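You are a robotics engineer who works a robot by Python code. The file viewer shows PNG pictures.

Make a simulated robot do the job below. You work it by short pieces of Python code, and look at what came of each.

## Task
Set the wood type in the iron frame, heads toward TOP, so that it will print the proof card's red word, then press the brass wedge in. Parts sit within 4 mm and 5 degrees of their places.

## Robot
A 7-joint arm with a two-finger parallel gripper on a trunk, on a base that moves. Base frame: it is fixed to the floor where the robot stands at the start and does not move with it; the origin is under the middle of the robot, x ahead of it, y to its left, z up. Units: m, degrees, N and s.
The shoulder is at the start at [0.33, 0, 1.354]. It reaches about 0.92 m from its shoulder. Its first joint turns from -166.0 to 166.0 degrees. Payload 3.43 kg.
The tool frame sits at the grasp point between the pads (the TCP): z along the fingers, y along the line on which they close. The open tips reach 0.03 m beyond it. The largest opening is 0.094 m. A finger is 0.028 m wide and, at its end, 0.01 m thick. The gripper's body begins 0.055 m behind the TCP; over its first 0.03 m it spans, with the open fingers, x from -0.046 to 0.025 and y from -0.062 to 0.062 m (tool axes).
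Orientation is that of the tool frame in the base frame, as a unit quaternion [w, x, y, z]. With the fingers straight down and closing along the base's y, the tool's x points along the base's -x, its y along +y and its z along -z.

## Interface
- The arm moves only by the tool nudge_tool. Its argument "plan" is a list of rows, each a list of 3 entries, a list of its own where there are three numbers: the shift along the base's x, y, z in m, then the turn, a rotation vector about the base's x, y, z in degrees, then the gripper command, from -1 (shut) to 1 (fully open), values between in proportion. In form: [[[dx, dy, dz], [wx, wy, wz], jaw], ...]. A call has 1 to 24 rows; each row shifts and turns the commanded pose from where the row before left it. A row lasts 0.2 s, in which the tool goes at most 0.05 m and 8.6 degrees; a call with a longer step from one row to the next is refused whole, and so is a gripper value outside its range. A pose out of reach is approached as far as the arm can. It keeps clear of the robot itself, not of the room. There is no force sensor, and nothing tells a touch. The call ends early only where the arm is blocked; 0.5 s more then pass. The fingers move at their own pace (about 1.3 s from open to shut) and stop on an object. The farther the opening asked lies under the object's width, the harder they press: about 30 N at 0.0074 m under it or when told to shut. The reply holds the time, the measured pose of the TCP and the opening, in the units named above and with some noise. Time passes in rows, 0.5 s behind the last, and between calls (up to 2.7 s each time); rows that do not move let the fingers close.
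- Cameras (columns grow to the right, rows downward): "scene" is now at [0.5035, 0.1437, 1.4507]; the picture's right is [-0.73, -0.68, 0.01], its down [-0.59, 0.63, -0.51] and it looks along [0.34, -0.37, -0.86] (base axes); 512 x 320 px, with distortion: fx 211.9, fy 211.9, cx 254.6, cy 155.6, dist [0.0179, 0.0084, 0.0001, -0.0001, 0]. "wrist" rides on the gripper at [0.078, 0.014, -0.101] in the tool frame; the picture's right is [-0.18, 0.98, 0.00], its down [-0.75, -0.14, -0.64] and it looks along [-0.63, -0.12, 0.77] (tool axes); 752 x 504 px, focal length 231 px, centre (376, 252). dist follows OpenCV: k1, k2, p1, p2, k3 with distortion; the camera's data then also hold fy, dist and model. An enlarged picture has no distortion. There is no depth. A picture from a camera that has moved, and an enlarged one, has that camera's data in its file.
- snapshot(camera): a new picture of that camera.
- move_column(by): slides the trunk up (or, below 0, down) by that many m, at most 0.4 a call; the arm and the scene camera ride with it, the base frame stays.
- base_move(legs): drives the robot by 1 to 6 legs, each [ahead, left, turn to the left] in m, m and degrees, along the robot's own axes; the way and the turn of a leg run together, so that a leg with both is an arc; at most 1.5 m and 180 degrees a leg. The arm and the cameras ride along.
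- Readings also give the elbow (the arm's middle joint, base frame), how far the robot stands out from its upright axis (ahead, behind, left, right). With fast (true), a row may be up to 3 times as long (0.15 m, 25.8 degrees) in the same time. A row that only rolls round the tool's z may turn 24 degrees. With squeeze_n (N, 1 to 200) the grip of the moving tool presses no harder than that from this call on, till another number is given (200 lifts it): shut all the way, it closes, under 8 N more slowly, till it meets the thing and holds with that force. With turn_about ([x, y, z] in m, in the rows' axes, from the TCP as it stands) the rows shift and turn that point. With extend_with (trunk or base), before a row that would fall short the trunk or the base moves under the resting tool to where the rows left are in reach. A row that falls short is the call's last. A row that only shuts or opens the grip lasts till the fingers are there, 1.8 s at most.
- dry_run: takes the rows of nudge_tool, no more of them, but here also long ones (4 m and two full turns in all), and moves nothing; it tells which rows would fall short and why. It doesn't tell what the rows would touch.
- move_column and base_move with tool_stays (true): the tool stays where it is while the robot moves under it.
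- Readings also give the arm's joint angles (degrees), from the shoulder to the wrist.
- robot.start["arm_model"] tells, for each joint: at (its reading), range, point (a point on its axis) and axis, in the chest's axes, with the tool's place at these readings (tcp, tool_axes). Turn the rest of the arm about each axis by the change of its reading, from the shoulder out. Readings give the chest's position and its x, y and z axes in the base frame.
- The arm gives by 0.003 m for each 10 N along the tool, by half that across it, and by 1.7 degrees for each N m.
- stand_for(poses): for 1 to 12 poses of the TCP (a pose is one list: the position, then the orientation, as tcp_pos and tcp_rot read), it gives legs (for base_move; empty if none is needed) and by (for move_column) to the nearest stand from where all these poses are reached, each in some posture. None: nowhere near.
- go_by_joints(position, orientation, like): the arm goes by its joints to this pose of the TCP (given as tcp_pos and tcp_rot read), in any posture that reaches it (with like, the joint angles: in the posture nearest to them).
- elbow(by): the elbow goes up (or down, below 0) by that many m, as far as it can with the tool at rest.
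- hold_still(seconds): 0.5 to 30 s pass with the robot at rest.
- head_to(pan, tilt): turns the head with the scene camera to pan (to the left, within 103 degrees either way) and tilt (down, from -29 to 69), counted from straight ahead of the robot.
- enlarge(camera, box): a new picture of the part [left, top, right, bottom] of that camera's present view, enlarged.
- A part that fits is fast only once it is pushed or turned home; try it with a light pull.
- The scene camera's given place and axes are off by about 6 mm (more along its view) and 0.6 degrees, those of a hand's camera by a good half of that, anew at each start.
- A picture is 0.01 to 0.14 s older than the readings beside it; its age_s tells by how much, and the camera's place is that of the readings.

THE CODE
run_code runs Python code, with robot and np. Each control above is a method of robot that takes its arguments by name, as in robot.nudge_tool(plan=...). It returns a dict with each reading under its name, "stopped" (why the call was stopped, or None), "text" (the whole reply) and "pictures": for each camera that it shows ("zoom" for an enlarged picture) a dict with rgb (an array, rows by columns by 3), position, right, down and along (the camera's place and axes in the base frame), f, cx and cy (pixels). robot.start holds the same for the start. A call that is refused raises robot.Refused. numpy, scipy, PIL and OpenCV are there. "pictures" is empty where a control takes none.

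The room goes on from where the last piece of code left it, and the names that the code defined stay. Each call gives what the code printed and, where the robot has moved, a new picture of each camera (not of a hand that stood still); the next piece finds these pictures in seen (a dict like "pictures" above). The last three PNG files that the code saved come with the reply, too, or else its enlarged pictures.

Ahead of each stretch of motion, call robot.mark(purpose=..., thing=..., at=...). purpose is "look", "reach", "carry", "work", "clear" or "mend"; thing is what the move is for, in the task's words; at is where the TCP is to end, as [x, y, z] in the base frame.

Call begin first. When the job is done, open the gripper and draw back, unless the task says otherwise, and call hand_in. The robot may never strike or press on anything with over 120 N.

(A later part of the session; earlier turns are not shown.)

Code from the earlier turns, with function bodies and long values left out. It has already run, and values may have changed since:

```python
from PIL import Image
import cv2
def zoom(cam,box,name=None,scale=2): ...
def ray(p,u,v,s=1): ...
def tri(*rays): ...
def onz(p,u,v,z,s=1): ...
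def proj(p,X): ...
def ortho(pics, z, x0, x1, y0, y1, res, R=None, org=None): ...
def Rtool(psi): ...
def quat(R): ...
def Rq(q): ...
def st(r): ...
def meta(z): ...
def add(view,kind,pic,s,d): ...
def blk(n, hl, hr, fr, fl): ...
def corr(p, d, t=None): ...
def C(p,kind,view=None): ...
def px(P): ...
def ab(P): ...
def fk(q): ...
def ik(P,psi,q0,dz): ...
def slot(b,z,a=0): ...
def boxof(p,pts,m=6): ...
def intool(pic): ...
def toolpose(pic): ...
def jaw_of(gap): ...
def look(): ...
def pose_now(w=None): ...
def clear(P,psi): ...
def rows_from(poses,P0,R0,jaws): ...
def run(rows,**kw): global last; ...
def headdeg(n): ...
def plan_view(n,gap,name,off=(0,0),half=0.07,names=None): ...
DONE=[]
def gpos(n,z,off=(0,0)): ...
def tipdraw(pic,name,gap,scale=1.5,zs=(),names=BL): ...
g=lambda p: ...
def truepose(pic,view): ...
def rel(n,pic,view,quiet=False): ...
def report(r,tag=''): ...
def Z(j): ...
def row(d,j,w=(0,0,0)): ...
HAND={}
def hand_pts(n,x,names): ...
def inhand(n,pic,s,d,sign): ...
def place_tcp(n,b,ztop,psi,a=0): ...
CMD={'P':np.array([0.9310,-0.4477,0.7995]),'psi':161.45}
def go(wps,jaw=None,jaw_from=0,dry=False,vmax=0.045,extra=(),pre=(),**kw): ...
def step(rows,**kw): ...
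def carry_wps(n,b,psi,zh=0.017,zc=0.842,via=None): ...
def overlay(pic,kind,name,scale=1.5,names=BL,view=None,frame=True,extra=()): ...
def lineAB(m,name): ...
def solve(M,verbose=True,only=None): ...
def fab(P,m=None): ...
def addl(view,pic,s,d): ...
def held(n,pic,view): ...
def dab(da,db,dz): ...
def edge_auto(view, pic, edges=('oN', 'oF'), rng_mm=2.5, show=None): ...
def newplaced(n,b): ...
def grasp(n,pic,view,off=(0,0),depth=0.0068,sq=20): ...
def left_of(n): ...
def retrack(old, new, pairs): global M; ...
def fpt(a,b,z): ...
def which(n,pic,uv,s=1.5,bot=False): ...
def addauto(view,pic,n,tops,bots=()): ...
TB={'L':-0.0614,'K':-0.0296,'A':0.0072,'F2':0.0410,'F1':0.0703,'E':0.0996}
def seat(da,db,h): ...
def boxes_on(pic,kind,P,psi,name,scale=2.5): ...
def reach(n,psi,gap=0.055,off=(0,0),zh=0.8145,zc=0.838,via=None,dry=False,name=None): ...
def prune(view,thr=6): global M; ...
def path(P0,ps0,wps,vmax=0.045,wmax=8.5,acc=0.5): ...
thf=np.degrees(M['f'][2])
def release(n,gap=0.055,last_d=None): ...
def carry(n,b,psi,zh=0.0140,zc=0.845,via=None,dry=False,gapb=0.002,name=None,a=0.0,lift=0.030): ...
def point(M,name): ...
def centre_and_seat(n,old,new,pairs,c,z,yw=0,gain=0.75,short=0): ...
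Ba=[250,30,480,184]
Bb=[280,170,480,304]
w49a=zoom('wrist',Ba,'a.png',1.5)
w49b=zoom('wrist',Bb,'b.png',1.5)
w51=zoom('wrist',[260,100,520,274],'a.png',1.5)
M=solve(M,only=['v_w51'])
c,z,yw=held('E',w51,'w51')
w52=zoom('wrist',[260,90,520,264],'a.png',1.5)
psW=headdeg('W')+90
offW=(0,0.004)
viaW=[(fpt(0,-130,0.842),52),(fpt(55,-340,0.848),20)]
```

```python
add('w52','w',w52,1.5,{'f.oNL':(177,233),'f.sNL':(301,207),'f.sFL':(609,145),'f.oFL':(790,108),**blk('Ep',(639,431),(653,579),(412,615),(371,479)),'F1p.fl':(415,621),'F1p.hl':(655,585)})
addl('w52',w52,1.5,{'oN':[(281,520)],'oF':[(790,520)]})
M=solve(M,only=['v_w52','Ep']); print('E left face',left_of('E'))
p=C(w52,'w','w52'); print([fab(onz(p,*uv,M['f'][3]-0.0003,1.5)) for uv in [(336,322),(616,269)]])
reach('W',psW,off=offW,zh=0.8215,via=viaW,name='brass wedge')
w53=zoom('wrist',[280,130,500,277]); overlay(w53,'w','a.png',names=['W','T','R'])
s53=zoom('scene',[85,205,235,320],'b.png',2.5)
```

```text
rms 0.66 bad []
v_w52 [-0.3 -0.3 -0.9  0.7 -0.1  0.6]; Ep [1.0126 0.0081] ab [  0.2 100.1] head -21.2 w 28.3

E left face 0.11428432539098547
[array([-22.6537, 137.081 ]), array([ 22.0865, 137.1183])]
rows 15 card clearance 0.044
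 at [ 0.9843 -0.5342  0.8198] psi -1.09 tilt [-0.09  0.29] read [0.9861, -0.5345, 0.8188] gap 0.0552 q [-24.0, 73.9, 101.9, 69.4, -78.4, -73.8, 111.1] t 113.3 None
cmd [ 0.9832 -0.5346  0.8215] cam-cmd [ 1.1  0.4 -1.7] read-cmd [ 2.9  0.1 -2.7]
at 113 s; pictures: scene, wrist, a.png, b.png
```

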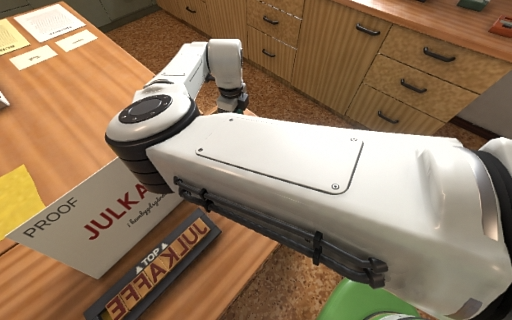

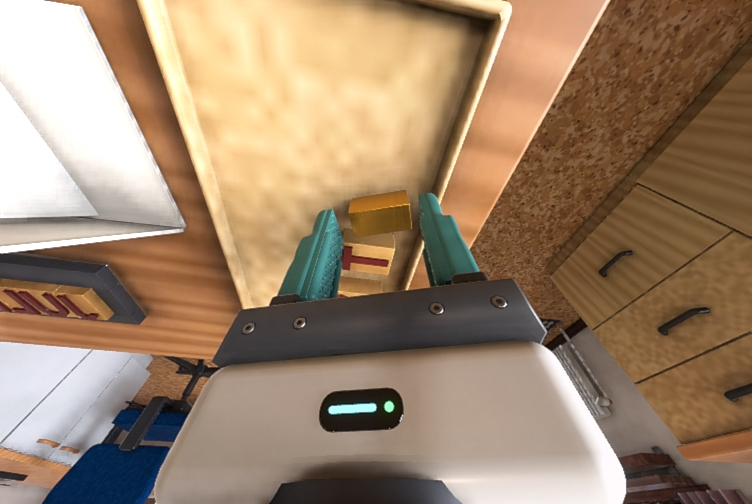

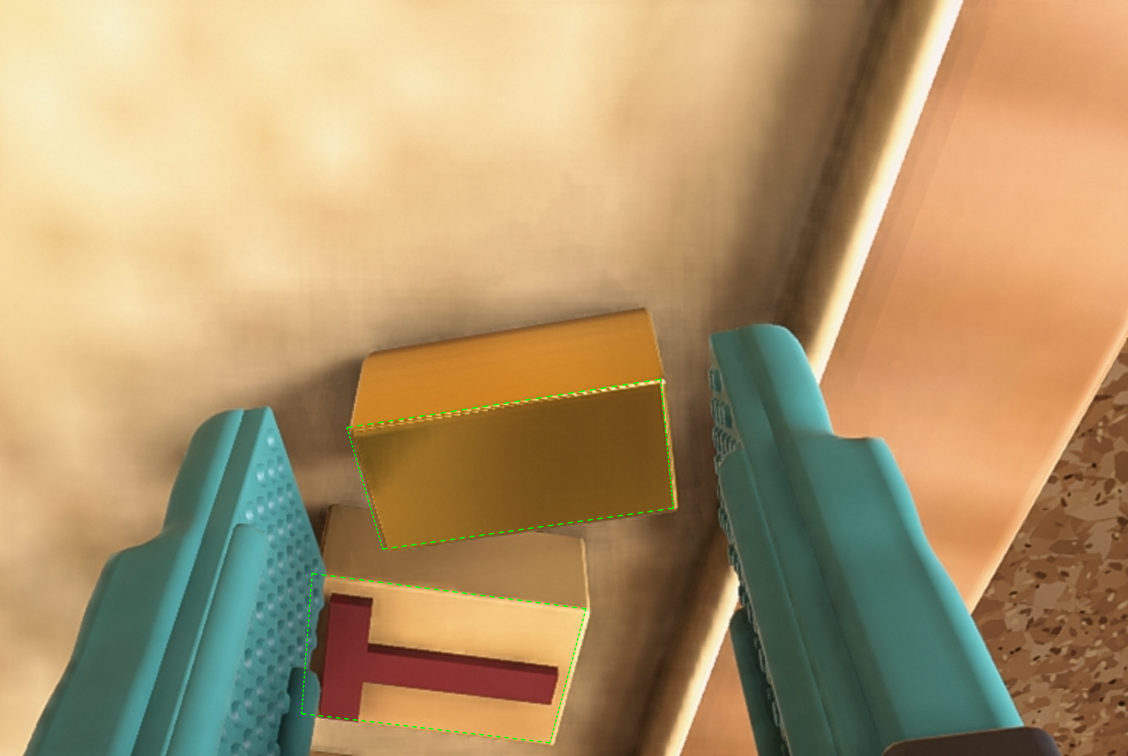

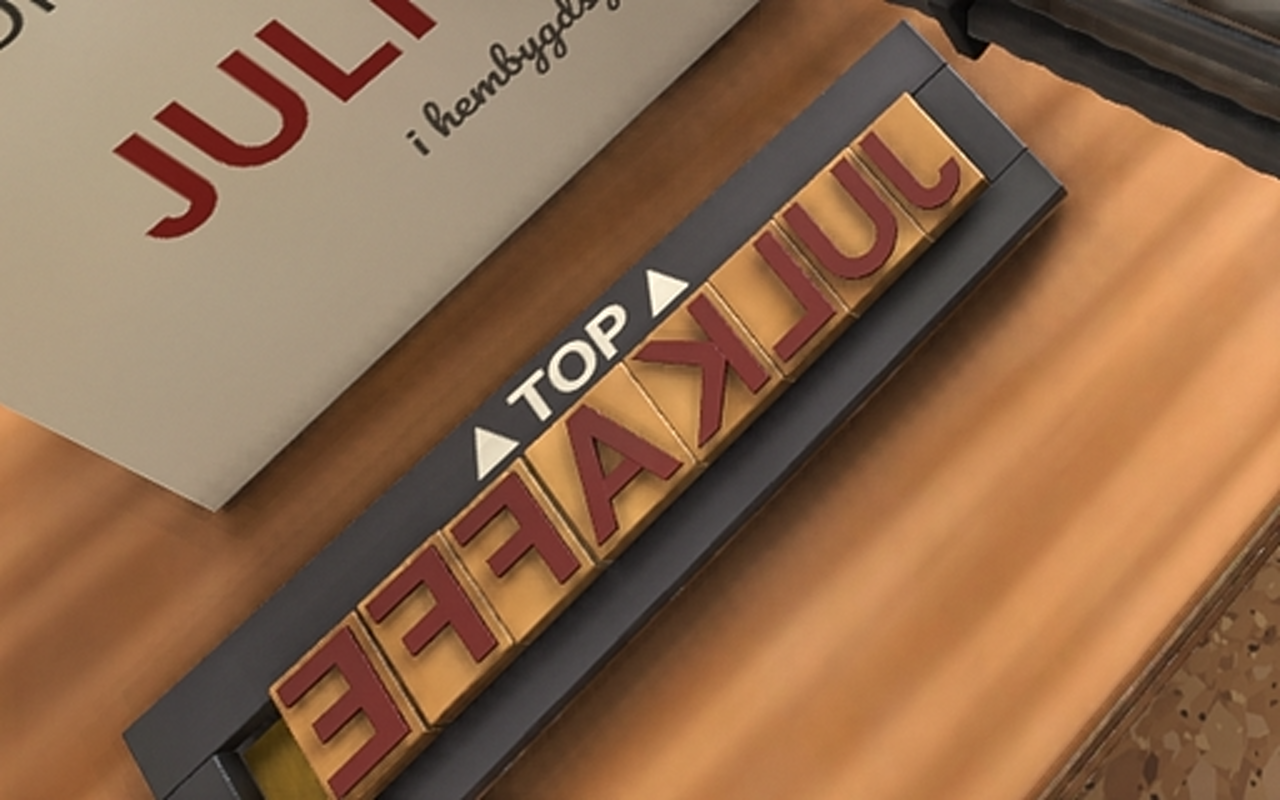

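```python
addauto('w53',w53,'W',[(350,431),(665,380),(677,508),(385,549)])
addauto('w53',w53,'T',[(589,608),(553,744)],[(584,539),(330,504)])
M=solve(M,only=['v_w53']); rel('W',w53,'w53')
grasp('W',w53,'w53',off=offW,depth=0.009,sq=50)
w54=zoom('wrist',[290,150,470,270],'a.png',1.5)
```

```text
['W.fl', 'W.hl', 'W.hr', 'W.fr']
['T.fr', 'T.fl', 'T.fr_b', 'T.hr_b']
rms 0.57 bad []
v_w53 [ 0.2  0.4 -0.2  0.4 -0.3 -0.8]; 
W top centre in tool mm [-5.2  1.2 35.9] head angle in tool 90.1
true-cmd [ 1.3  0.9 -1.9] d [ -1.3  -0.9 -14.9]
 at [ 0.9835 -0.535   0.806 ] psi -1.07 tilt [-0.16  0.31] read [0.9847, -0.5354, 0.8051] gap 0.0435 q [-23.6, 72.5, 102.2, 68.2, -77.6, -72.9, 111.5] t 115.4 None
cmd [ 0.9832 -0.5346  0.8047] cam-cmd [ 0.3 -0.4  1.3] read-cmd [ 1.5 -0.8  0.4]
at 115 s; pictures: scene, wrist, a.png
```

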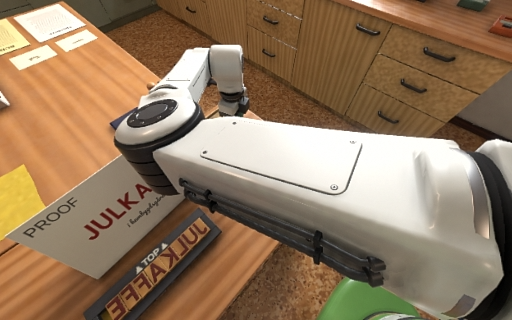

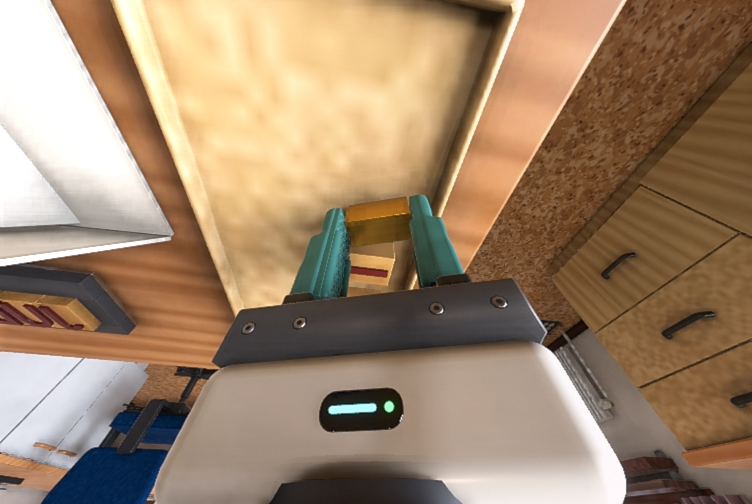

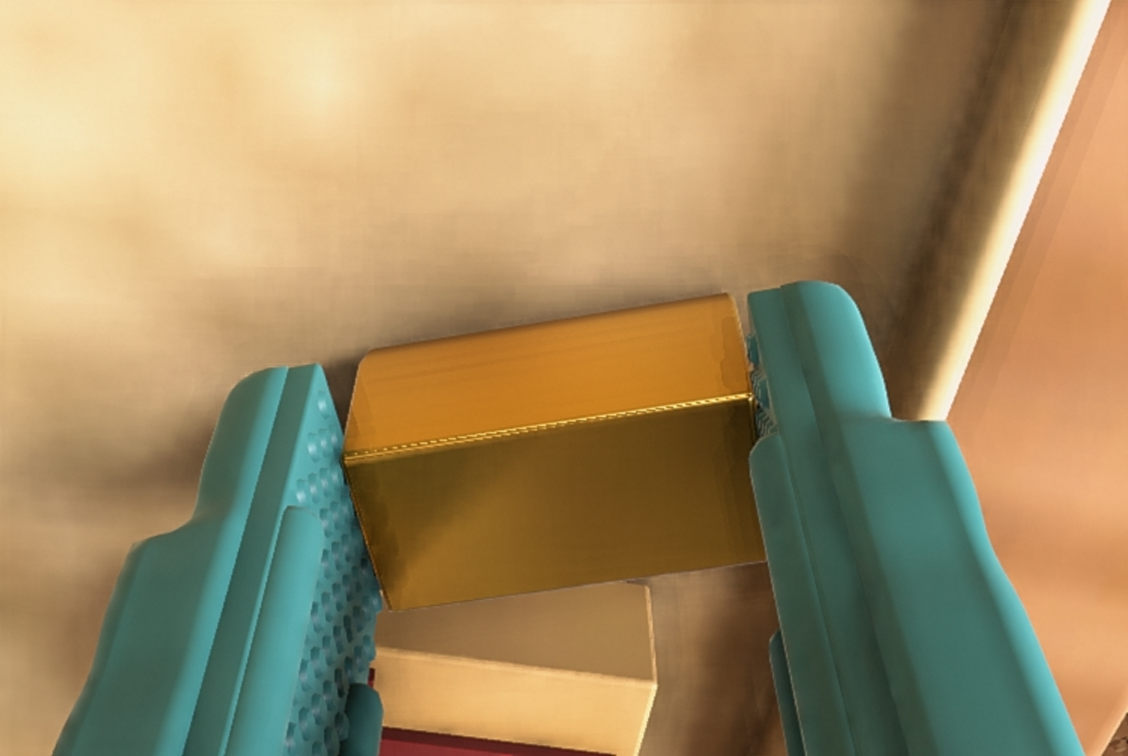

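```python
inhand('W',w54,1.5,{'fl':(343,459),'hl':(752,395),'fr':(387,611)},1)
HAND['W'][4]=0; DONE.append('W'); TB['W']=0.1257
viaC=[(fpt(55,-340,0.853),20),(fpt(0,-130,0.853),52)]
carry('W',TB['W'],thf+90,via=viaC,a=0.0,lift=0.034,gapb=0.002,zh=0.0155,name='brass wedge')
Ba=[270,110,490,257];Bb=[280,170,480,304]
w55a=zoom('wrist',Ba,'a.png',1.5)
w55b=zoom('wrist',Bb,'b.png',1.5)
```

```text
W top centre in tool mm [-4.3  0.  22.6] yaw 90.1 roll -0.1 w 20.8 res [-1.7 -0.8 -0.2  0.7  2.   0.1]
rows 20 card clearance 0.051
 at [1.023  0.0367 0.8225] psi 68.64 tilt [-0.34  0.07] read [1.0255, 0.0378, 0.8235] gap 0.0435 q [-87.9, 78.1, 108.0, 71.3, -83.8, -69.7, 103.6] t 119.7 None
cmd [1.024  0.0379 0.8219] cam-cmd [-0.9 -1.3  0.6] read-cmd [ 1.5 -0.1  1.6]
at 120 s; pictures: scene, wrist, a.png, b.png
```

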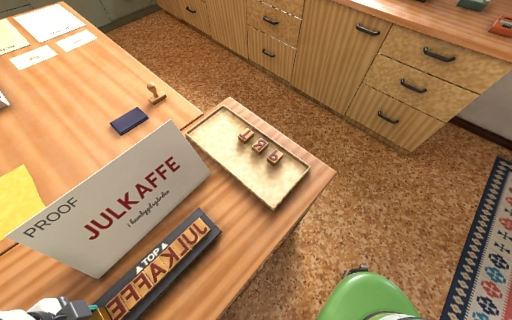

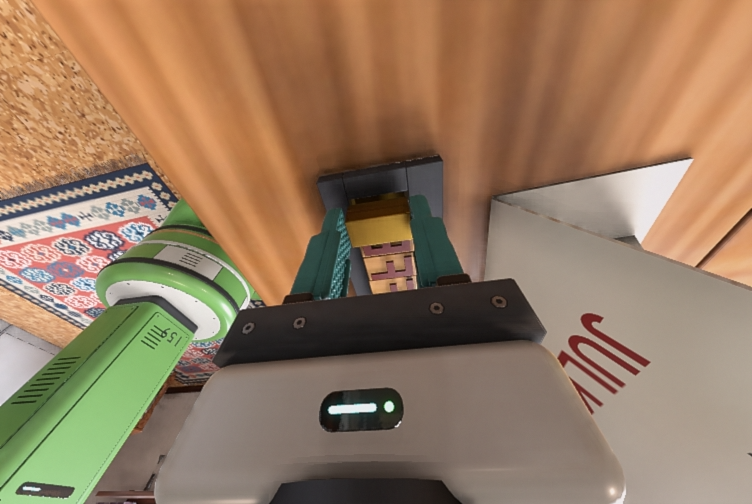

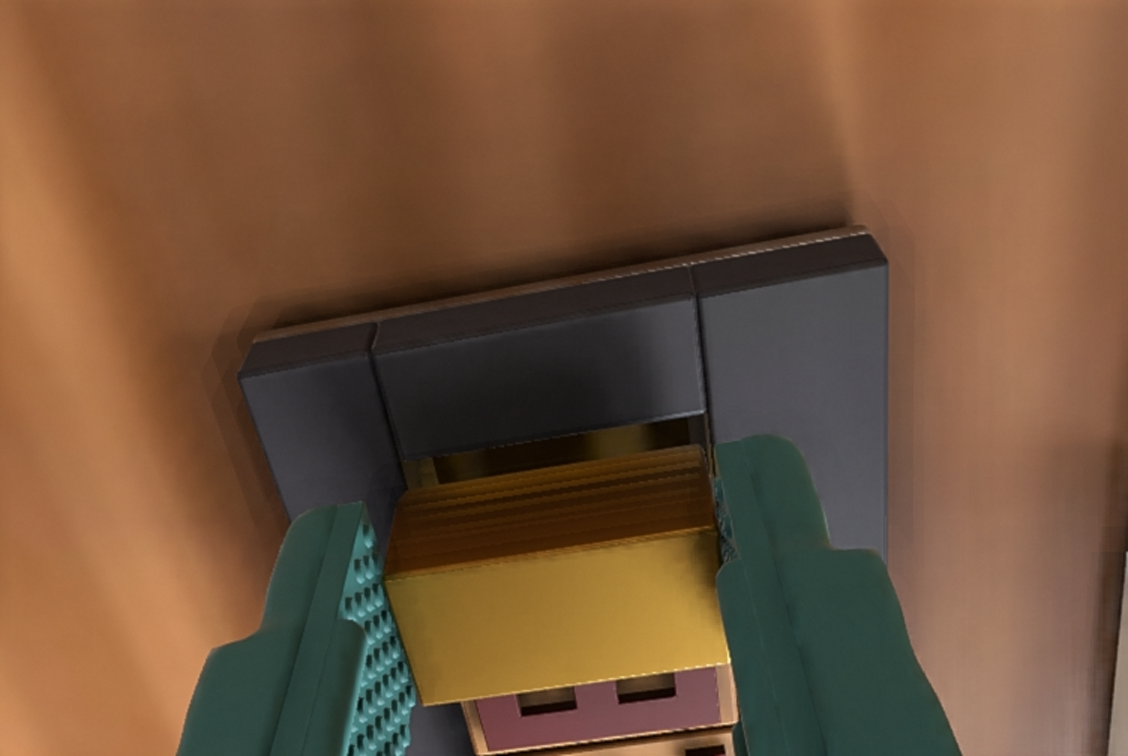

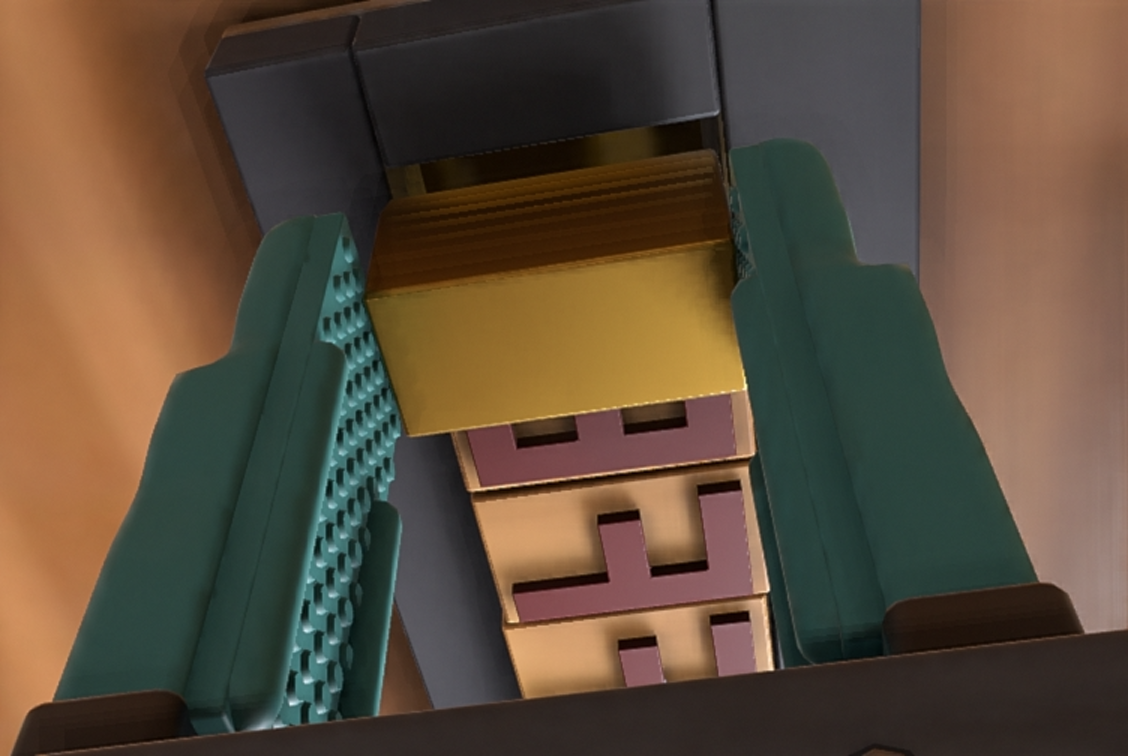

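```python
add('w55','w',w55a,1.5,{'f.oNL':(238,376),'f.sNL':(372,353),'f.sFL':(696,295),'f.oFL':(888,264)})
addl('w55',w55a,1.5,{'oN':[(292,520)],'oF':[(888,555)]})
add('w55','w',w55b,1.5,{'f.oNL':(205,74),'f.sNL':(353,49),'Ep.fr':(469,491),'F1p.fr':(506,624),'F1p.hr':(769,590)})
addl('w55',w55b,1.5,{'oN':[(265,230),(431,708)],'oF':[(920,0),(919,275)]})
M=solve(M,only=['v_w55'])
inhand('W',w55b,1.5,{'fl':(366,298),'hl':(735,238),'fr':(407,437)},1)
HAND['W'][4]=0; HAND['W'][2]-=0.0004; HAND['W'][0]+=0.0003
c,z,yw=held('W',w55b,'w55')
```

```text
rms 0.77 bad []
v_w55 [-0.   0.4  1.   1.2 -0.   1.5]; 
W top centre in tool mm [-4.1  0.3 22.3] yaw 89.9 roll -0.5 w 21.0 res [-1.5 -0.9 -0.4  1.4  1.3 -0.4]
hl_b [ 20.9 137.8] above wall 6.8 above floor 17.7
hr_b [ 21.  116.8] above wall 6.8 above floor 17.7
fr_b [-22.1 116.7] above wall 7.1 above floor 18.0
fl_b [-22.2 137.6] above wall 7.1 above floor 18.0
bottom centre [ -0.6  127.23] yaw err 0.22 true-cmd [-0.9 -0.8  1.5] tips above wall 25.1
at 120 s; pictures: none, as the robot has not moved
```

```python
step([row(dab(0.0005,-0.0014,-0.0025),-1),row(dab(0,0,-0.003),-1)])
pr=retrack('w55','w56',[(w55a,Ba),(w55b,Bb)]); prune('w56')
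c,z,yw=held('W',pr[-1][0],'w56')
```

```text
at [1.0234 0.0358 0.8187] psi 68.68 tilt [-0.19 -0.4 ] read [1.0246, 0.036, 0.819] gap 0.0435 q [-87.9, 77.5, 108.0, 71.0, -83.7, -69.3, 103.9] t 120.4 None
cmd [1.0239 0.0364 0.8164] cam-cmd [-0.5 -0.6  2.4] read-cmd [ 0.7 -0.4  2.6]
rms 1.02 bad []
v_w56 [-0.3 -0.3 -0.1  1.   0.   1. ]; 
hl_b [ 21.9 136. ] above wall 2.1 above floor 13.0
hr_b [ 21.9 115. ] above wall 2.2 above floor 13.2
fr_b [-21.2 114.9] above wall 2.3 above floor 13.2
fl_b [-21.3 135.8] above wall 2.1 above floor 13.1
bottom centre [  0.34 125.44] yaw err 0.23 true-cmd [-0.7 -0.9  2.2] tips above wall 20.3
at 120 s; pictures: scene, wrist, 303_zoom.png, 304_zoom.png
```

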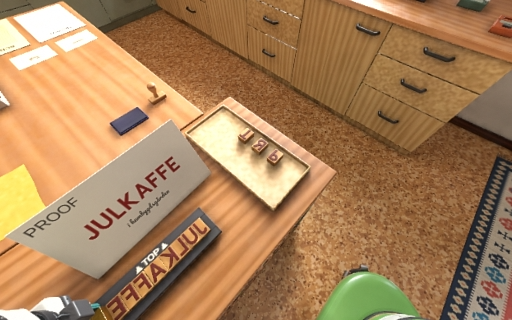

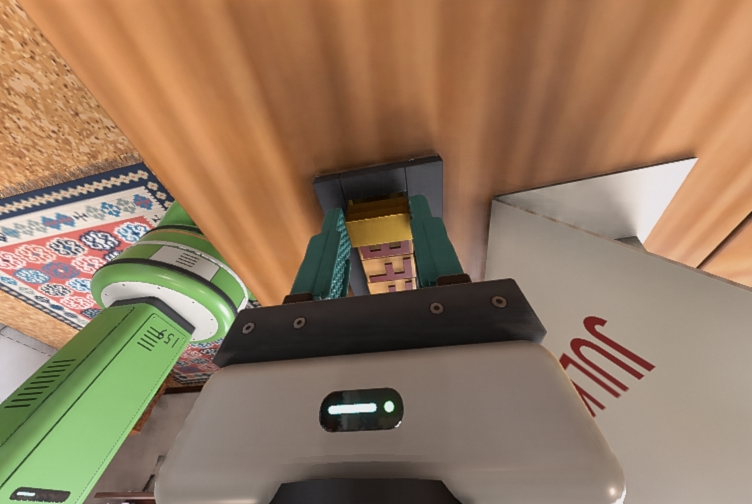

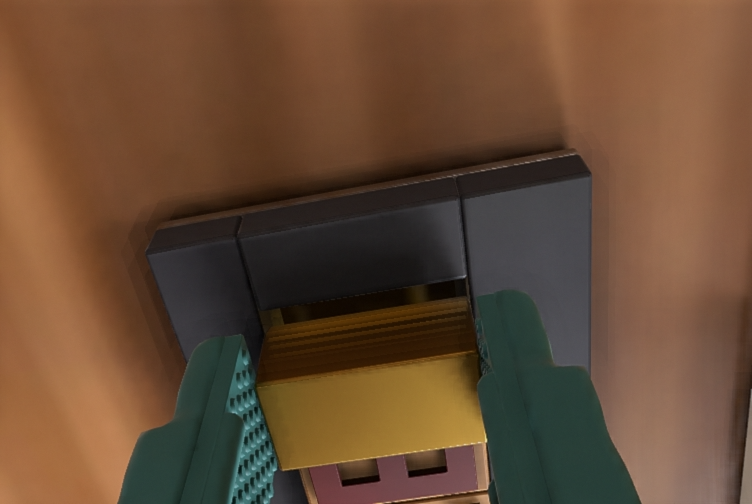

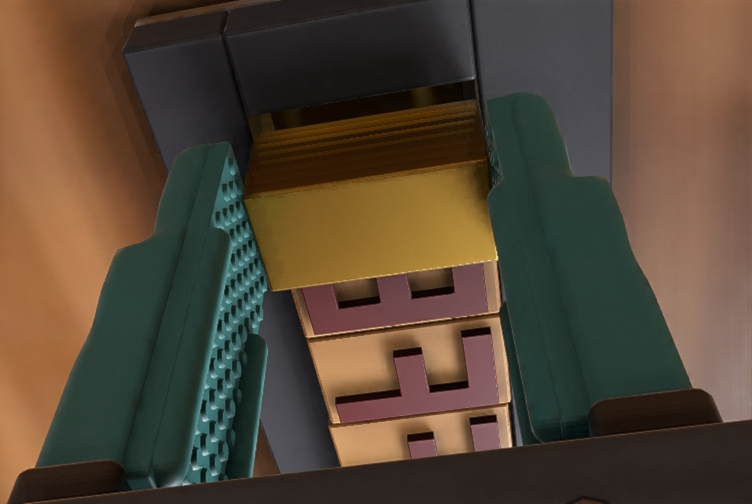

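```python
robot.mark(purpose='work',thing='brass wedge',at=[float(a) for a in place_tcp('W',TB['W'],M['Wz'][1],thf+90)])
CMD['P']=truepose(pr[-1][0],'w56')[0]
step([row(dab(-0.0002,0.0002,-0.002),-1),row(dab(0,0,-0.004),-1),row(dab(0,0,-0.004),-1),row(dab(0,0,-0.003),-1)])
w57a=zoom('wrist',Ba,'a.png',1.5)
w57b=zoom('wrist',Bb,'b.png',1.5)
s57=zoom('scene',[70,270,150,320],'c.png',2.5)
```

```text
at [1.0235 0.0354 0.8059] psi 68.68 tilt [-0.25 -0.33] read [1.0236, 0.0348, 0.8065] gap 0.0435 q [-87.3, 77.1, 109.4, 69.8, -84.2, -67.8, 104.3] t 121.4 None
cmd [1.0231 0.0358 0.8056] cam-cmd [ 0.4 -0.4  0.3] read-cmd [ 0.5 -1.   0.9]
at 121 s; pictures: scene, wrist, a.png, b.png, c.png
```

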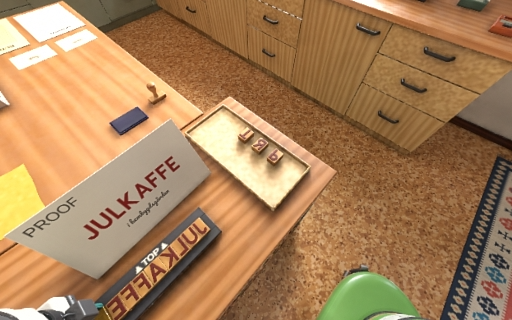

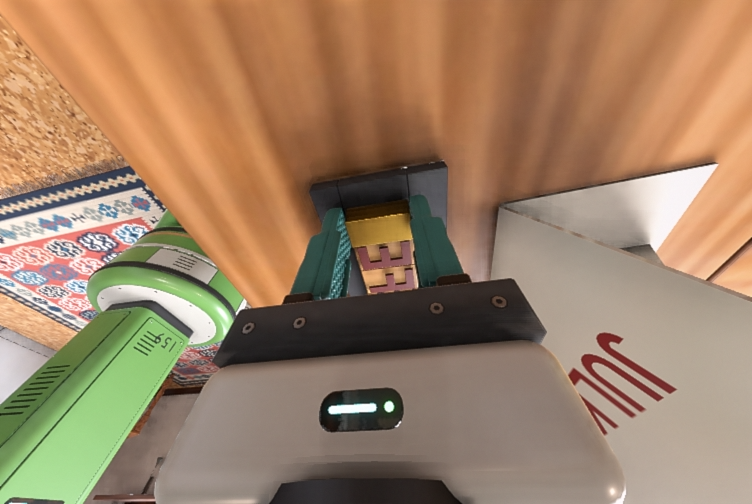

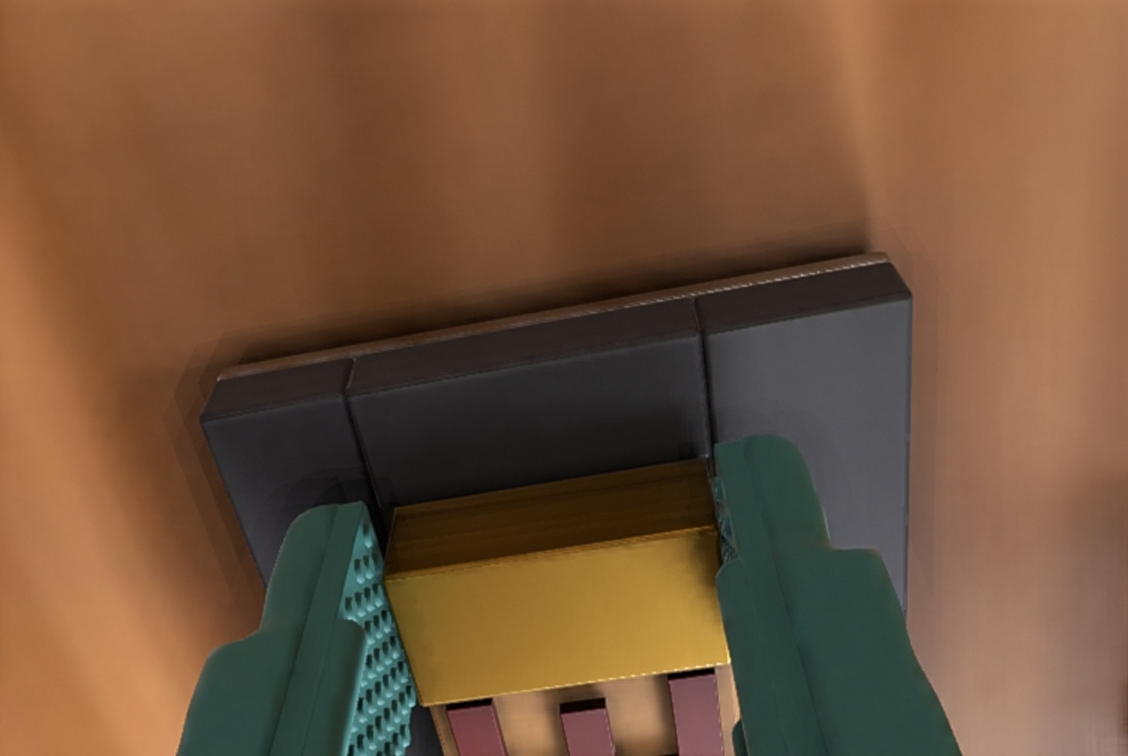

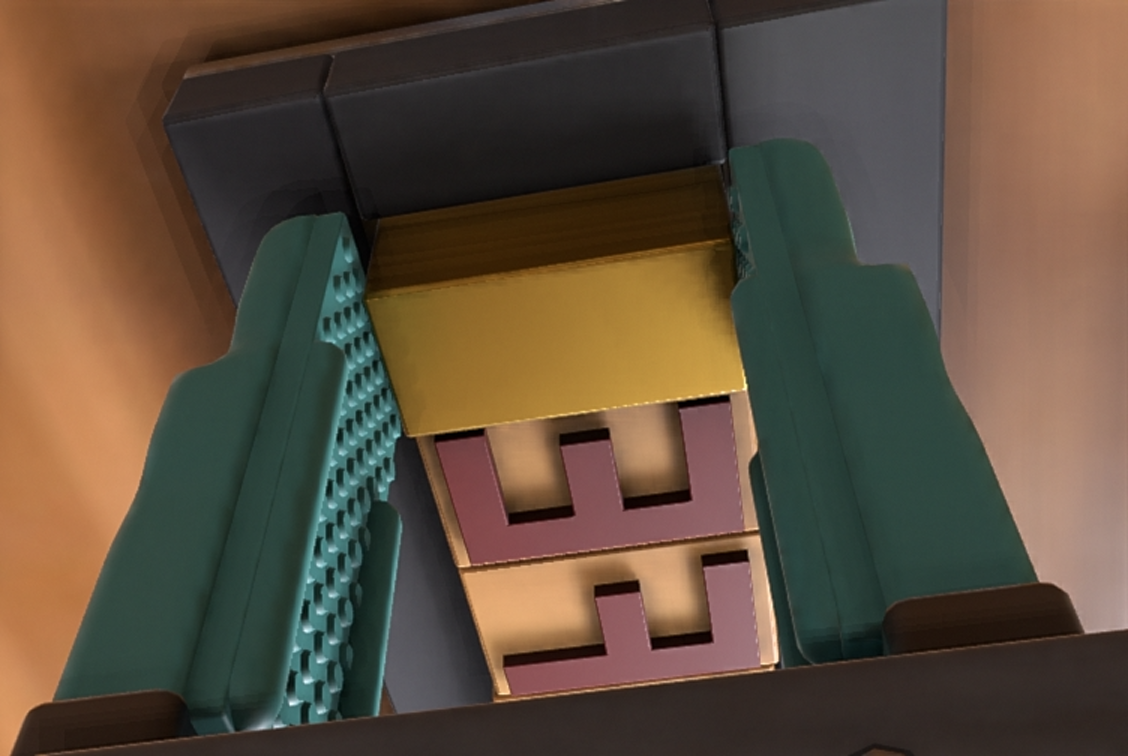

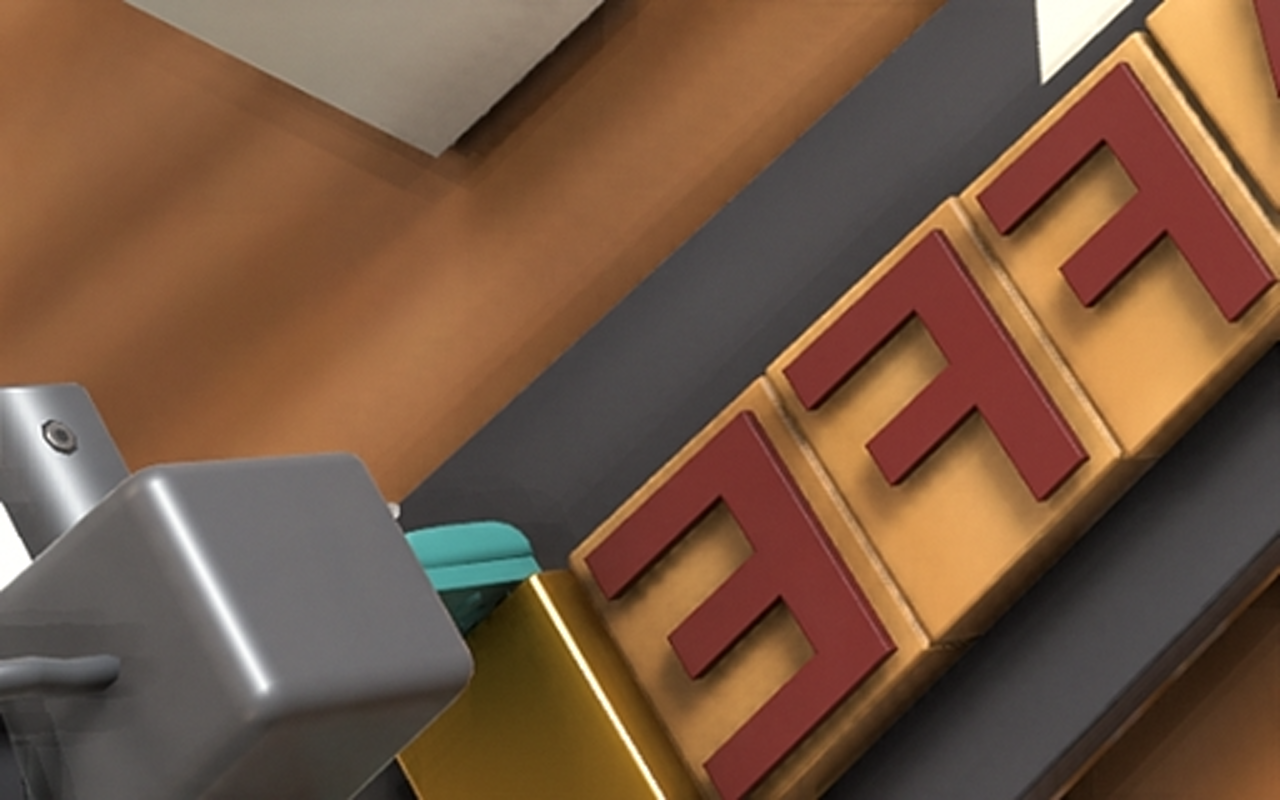

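```python
add('w57','w',w57a,1.5,{'f.oNL':(201,419),'f.sNL':(347,395),'f.sFL':(703,334),'f.oFL':(912,296)})
addl('w57',w57a,1.5,{'oN':[(267,585)],'oF':[(907,610)]})
add('w57','w',w57b,1.5,{'f.oNL':(164,122),'f.sNL':(324,96),'f.sFL':(718,28),'Ep.fr':(459,568),'Ep.hr':(759,530),'F1p.fr':(496,697),'F1p.hr':(778,662)})
addl('w57',w57b,1.5,{'oN':[(237,305)],'oF':[(947,0),(940,340)]})
M=solve(M,only=['v_w57'])
c,z,yw=held('W',w57b,'w57'); print(truepose(w57b,'w57')[0])
```

```text
rms 1.27 bad [('w57', 'Ep.hr', array([ 4.2, -6.7]))]
v_w57 [-0.5 -0.1  0.2  2.8 -0.3  0.9]; 
hl_b [ 21.7 136.1] above wall -10.6 above floor 0.3
hr_b [ 21.8 115.1] above wall -10.5 above floor 0.4
fr_b [-21.4 114.9] above wall -10.4 above floor 0.5
fl_b [-21.4 135.9] above wall -10.5 above floor 0.4
bottom centre [  0.17 125.5 ] yaw err 0.22 true-cmd [ 0.  -0.3  0.3] tips above wall 7.6
[1.0231 0.0355 0.8059]
at 121 s; pictures: none, as the robot has not moved
```

```python
r=step([row([0,0,-0.003],-1),row([0,0,-0.003],-1),row([0,0,-0.002],-1),row([0,0,-0.002],-1),Z(-1)])
print(r['text'])
pr=retrack('w57','w58',[(w57a,Ba),(w57b,Bb)]); prune('w58')
c,z,yw=held('W',pr[-1][0],'w58'); print(truepose(pr[-1][0],'w58')[0])
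```

```text
at [1.0234 0.0368 0.8057] psi 68.64 tilt [-0.45 -0.41] read [1.0255, 0.036, 0.8055] gap 0.0437 q [-87.1, 76.9, 109.1, 69.0, -84.3, -68.1, 104.9] t 122.5 None
cmd [1.0231 0.0358 0.7956] cam-cmd [ 0.3  1.  10.2] read-cmd [2.4 0.2 9.9]
time: 122.5
tcp_pos: [1.0255, 0.036, 0.8055]
tcp_rot: [0.001, 0.826, 0.564, -0.005]
finger_gap: 0.0437
joint angles: [-87.1, 76.9, 109.1, 69.0, -84.3, -68.1, 104.9]
elbow: [0.7273, 0.1009, 1.1387]
joints allow a turn about the tool's z of: [60.0, -280.0]
trunk travel left (down, up): [-0.429, 0.181]
robot x, y, heading: [0.2456, -0.0935, -21.4]
stands out: [0.731, 0.451, 0.515, 0.325]
chest position: [0.5489, -0.2124, 1.2343]
chest axes: [[0.9319, -0.3627, 0.0005], [0.3627, 0.9319, 0.0002], [-0.0005, 0.0, 1.0]]
head pan, tilt: [-46.9, 59.2]
rms 1.26 bad [('w58', 'Ep.hr', array([ 4.5, -7. ]))]
v_w58 [-0.2 -0.4  0.2  1.2 -0.2  1.5]; 
rms 0.95 bad []
v_w58 [-0.2 -0.3  0.3  0.6 -0.6  0.7]; 
hl_b [ 21.5 136.8] above wall -10.7 above floor 0.3
hr_b [ 21.5 115.9] above wall -10.5 above floor 0.5
fr_b [-21.6 115.7] above wall -10.3 above floor 0.7
fl_b [-21.7 136.7] above wall -10.5 above floor 0.5
bottom centre [ -0.07 126.29] yaw err 0.17 true-cmd [ 0.2  0.7 10.4] tips above wall 7.6
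[1.0233 0.0365 0.8059]
at 123 s; pictures: scene, wrist, 314_zoom.png, 315_zoom.png
```

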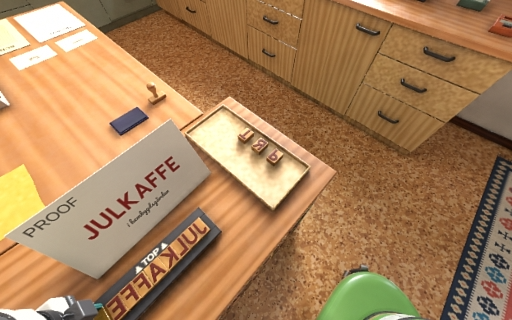

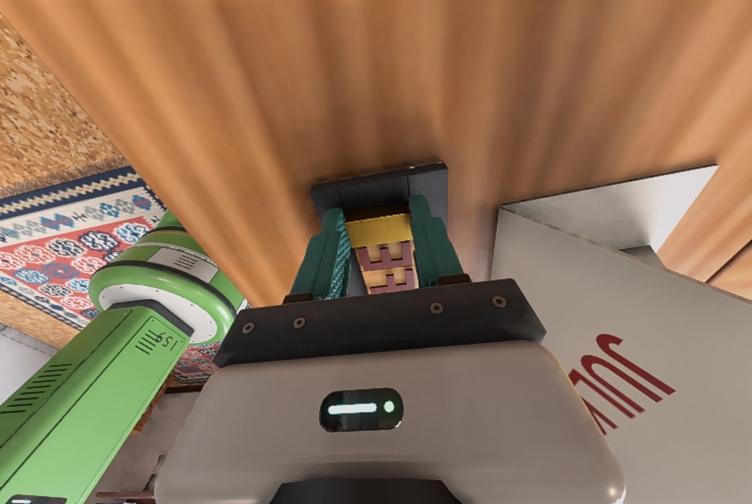

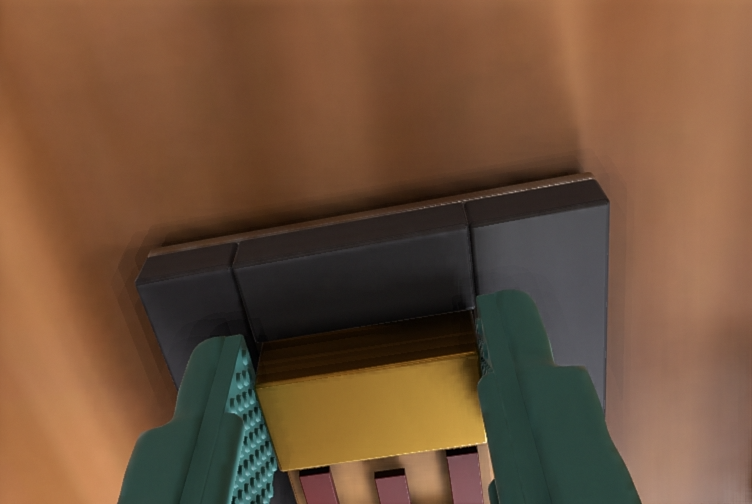

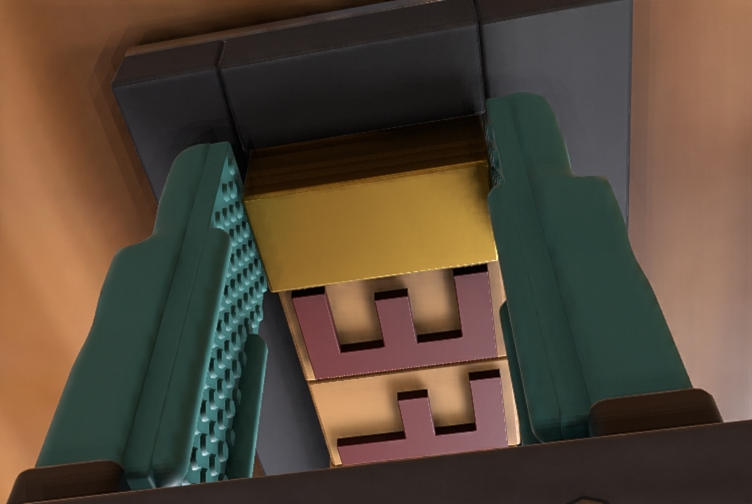

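```python
r=step([row([0,0,0.004],-1),row([0,0,0.004],-1)])
pr2=retrack('w58','w59',pr); prune('w59')
c,z,yw=held('W',pr2[-1][0],'w59'); print(truepose(pr2[-1][0],'w59')[0])
assert truepose(pr2[-1][0],'w59')[0][2]<0.8072
r=step([row([0,0,0.002],-1),row([0,0,0.0015],-1),row([0,0,0.0015],-1),Z(-1)],squeeze_n=8)
pr3=retrack('w59','w60',pr2); prune('w60')
c,z,yw=held('W',pr3[-1][0],'w60'); print(truepose(pr3[-1][0],'w60')[0])
```

```text
at [1.0234 0.0368 0.8058] psi 68.64 tilt [-0.41 -0.38] read [1.0255, 0.036, 0.8055] gap 0.0433 q [-87.3, 76.9, 109.0, 69.5, -84.1, -68.2, 104.7] t 123.1 None
cmd [1.0231 0.0358 0.8036] cam-cmd [0.3 0.9 2.2] read-cmd [2.4 0.2 1.9]
rms 1.02 bad []
v_w59 [-0.2 -0.2  0.1  0.2 -0.3  0.6]; 
hl_b [ 21.4 136.8] above wall -10.7 above floor 0.2
hr_b [ 21.5 115.8] above wall -10.5 above floor 0.4
fr_b [-21.6 115.7] above wall -10.3 above floor 0.6
fl_b [-21.7 136.7] above wall -10.5 above floor 0.4
bottom centre [ -0.1  126.26] yaw err 0.16 true-cmd [0.2 0.7 2.3] tips above wall 7.6
[1.0233 0.0365 0.8059]
 at [1.0234 0.0364 0.8054] psi 68.50 tilt [0.11 0.01] read [1.0252, 0.0357, 0.8056] gap 0.0442 q [-87.5, 77.0, 109.1, 70.2, -83.4, -67.8, 104.0] t 124.0 None
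cmd [1.0231 0.0358 0.8086] cam-cmd [ 0.3  0.6 -3.1] read-cmd [ 2.1 -0.1 -3. ]
rms 5.57 bad [('w60', 'f.oNL', array([-10.8,  28.4])), ('w60', 'f.sNL', array([-11.4, -45.1]))]
v_w60 [-0.5 -0.   1.1  1.4 -0.3  1.7]; 
rms 1.02 bad []
v_w60 [-0.4 -0.2  0.7  0.6 -0.2  0.8]; 
hl_b [ 21.6 136.9] above wall -10.3 above floor 0.6
hr_b [ 21.6 116. ] above wall -10.4 above floor 0.6
fr_b [-21.5 115.9] above wall -10.4 above floor 0.5
fl_b [-21.5 136.9] above wall -10.4 above floor 0.5
bottom centre [  0.03 126.44] yaw err 0.04 true-cmd [-0.1  0.5 -2.5] tips above wall 7.8
[1.023  0.0363 0.806 ]
at 124 s; pictures: scene, wrist, 320_zoom.png, 323_zoom.png, 324_zoom.png
```

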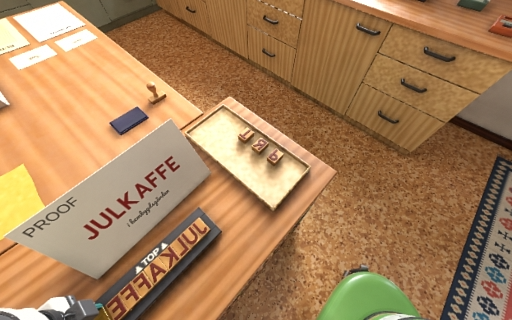

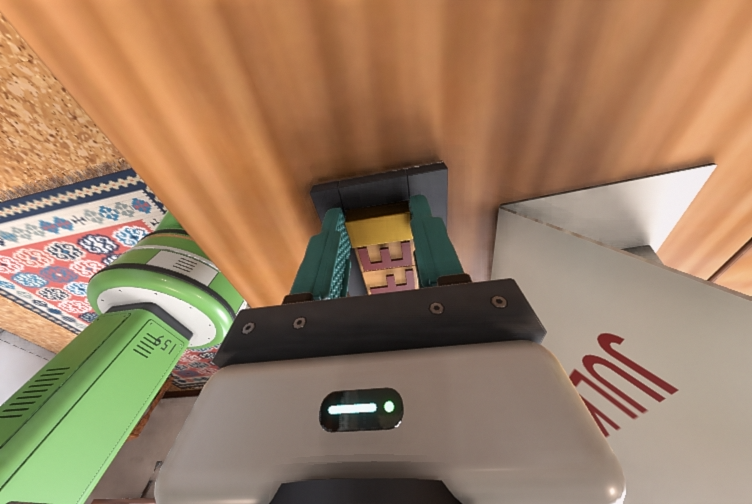

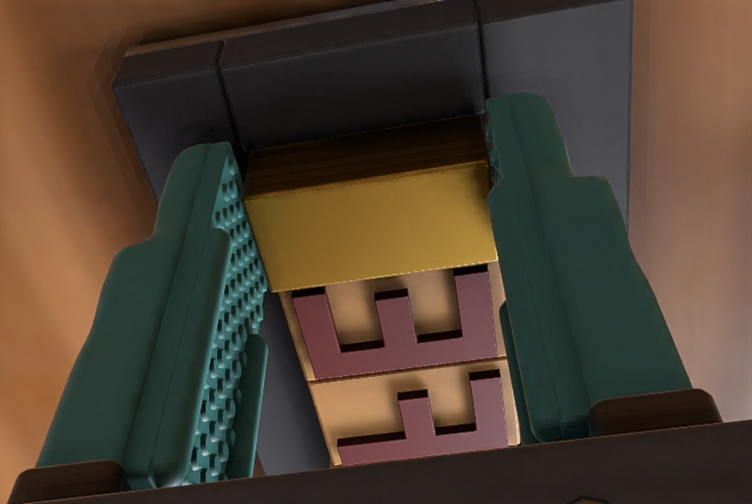

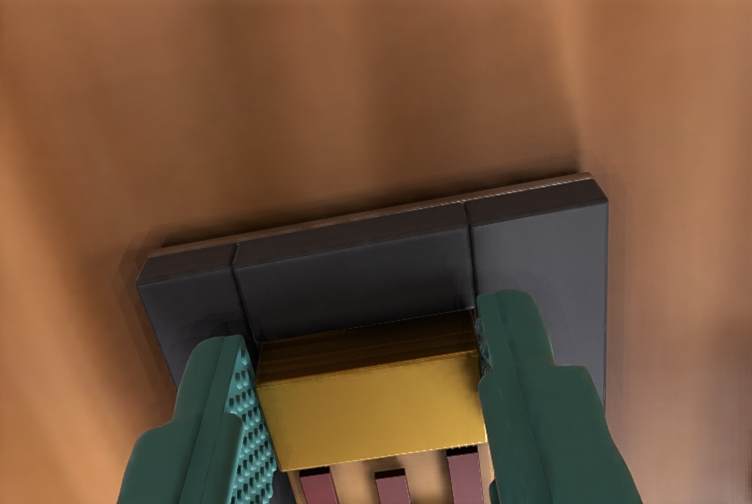

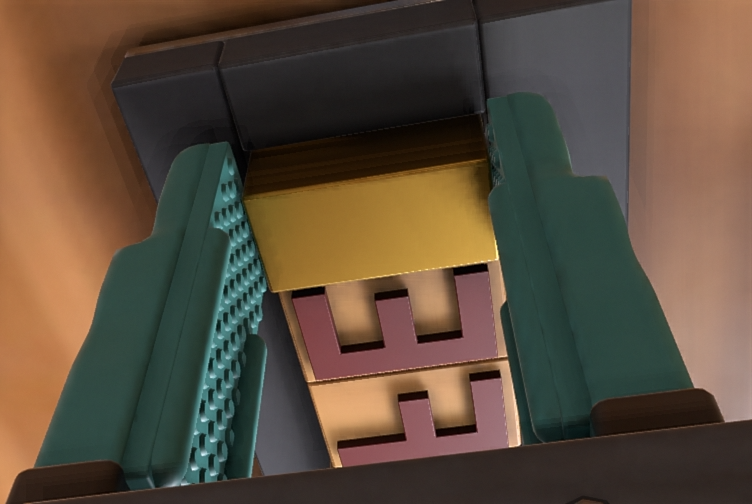

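```python
r=step([row([0,0,0.001],-1),row([0,0,0.001],-1),Z(-1)],squeeze_n=5)
pr4=retrack('w60','w61',pr3); prune('w61')
print(truepose(pr4[-1][0],'w61')[0])
Image.fromarray(cv2.resize(pr4[-1][0]['rgb'],None,fx=1.5,fy=1.5,interpolation=cv2.INTER_CUBIC)).save('a.png')
s61=zoom('scene',[70,270,150,320],'c.png',2.5)
```

```text
at [1.0231 0.0345 0.8113] psi 68.55 tilt [-0.44 -0.13] read [1.0245, 0.0353, 0.8104] gap 0.0442 q [-87.4, 77.3, 108.9, 70.4, -83.9, -68.5, 103.9] t 124.8 None
cmd [1.0231 0.0358 0.8106] cam-cmd [ 0.1 -1.3  0.7] read-cmd [ 1.4 -0.5 -0.2]
rms 3.78 bad [('w61', 'F1p.fr', array([ -2.3, -21.3])), ('w61', 'F1p.hr', array([  5.4, -19.4]))]
v_w61 [-0.7 -1.4 -3.1  4.8 -1.6 -0.8]; 
rms 1.66 bad []
v_w61 [-0.5 -0.7 -2.5  1.2 -1.1 -1.8]; 
[1.0226 0.0339 0.8087]
at 125 s; pictures: scene, wrist, a.png, c.png
```

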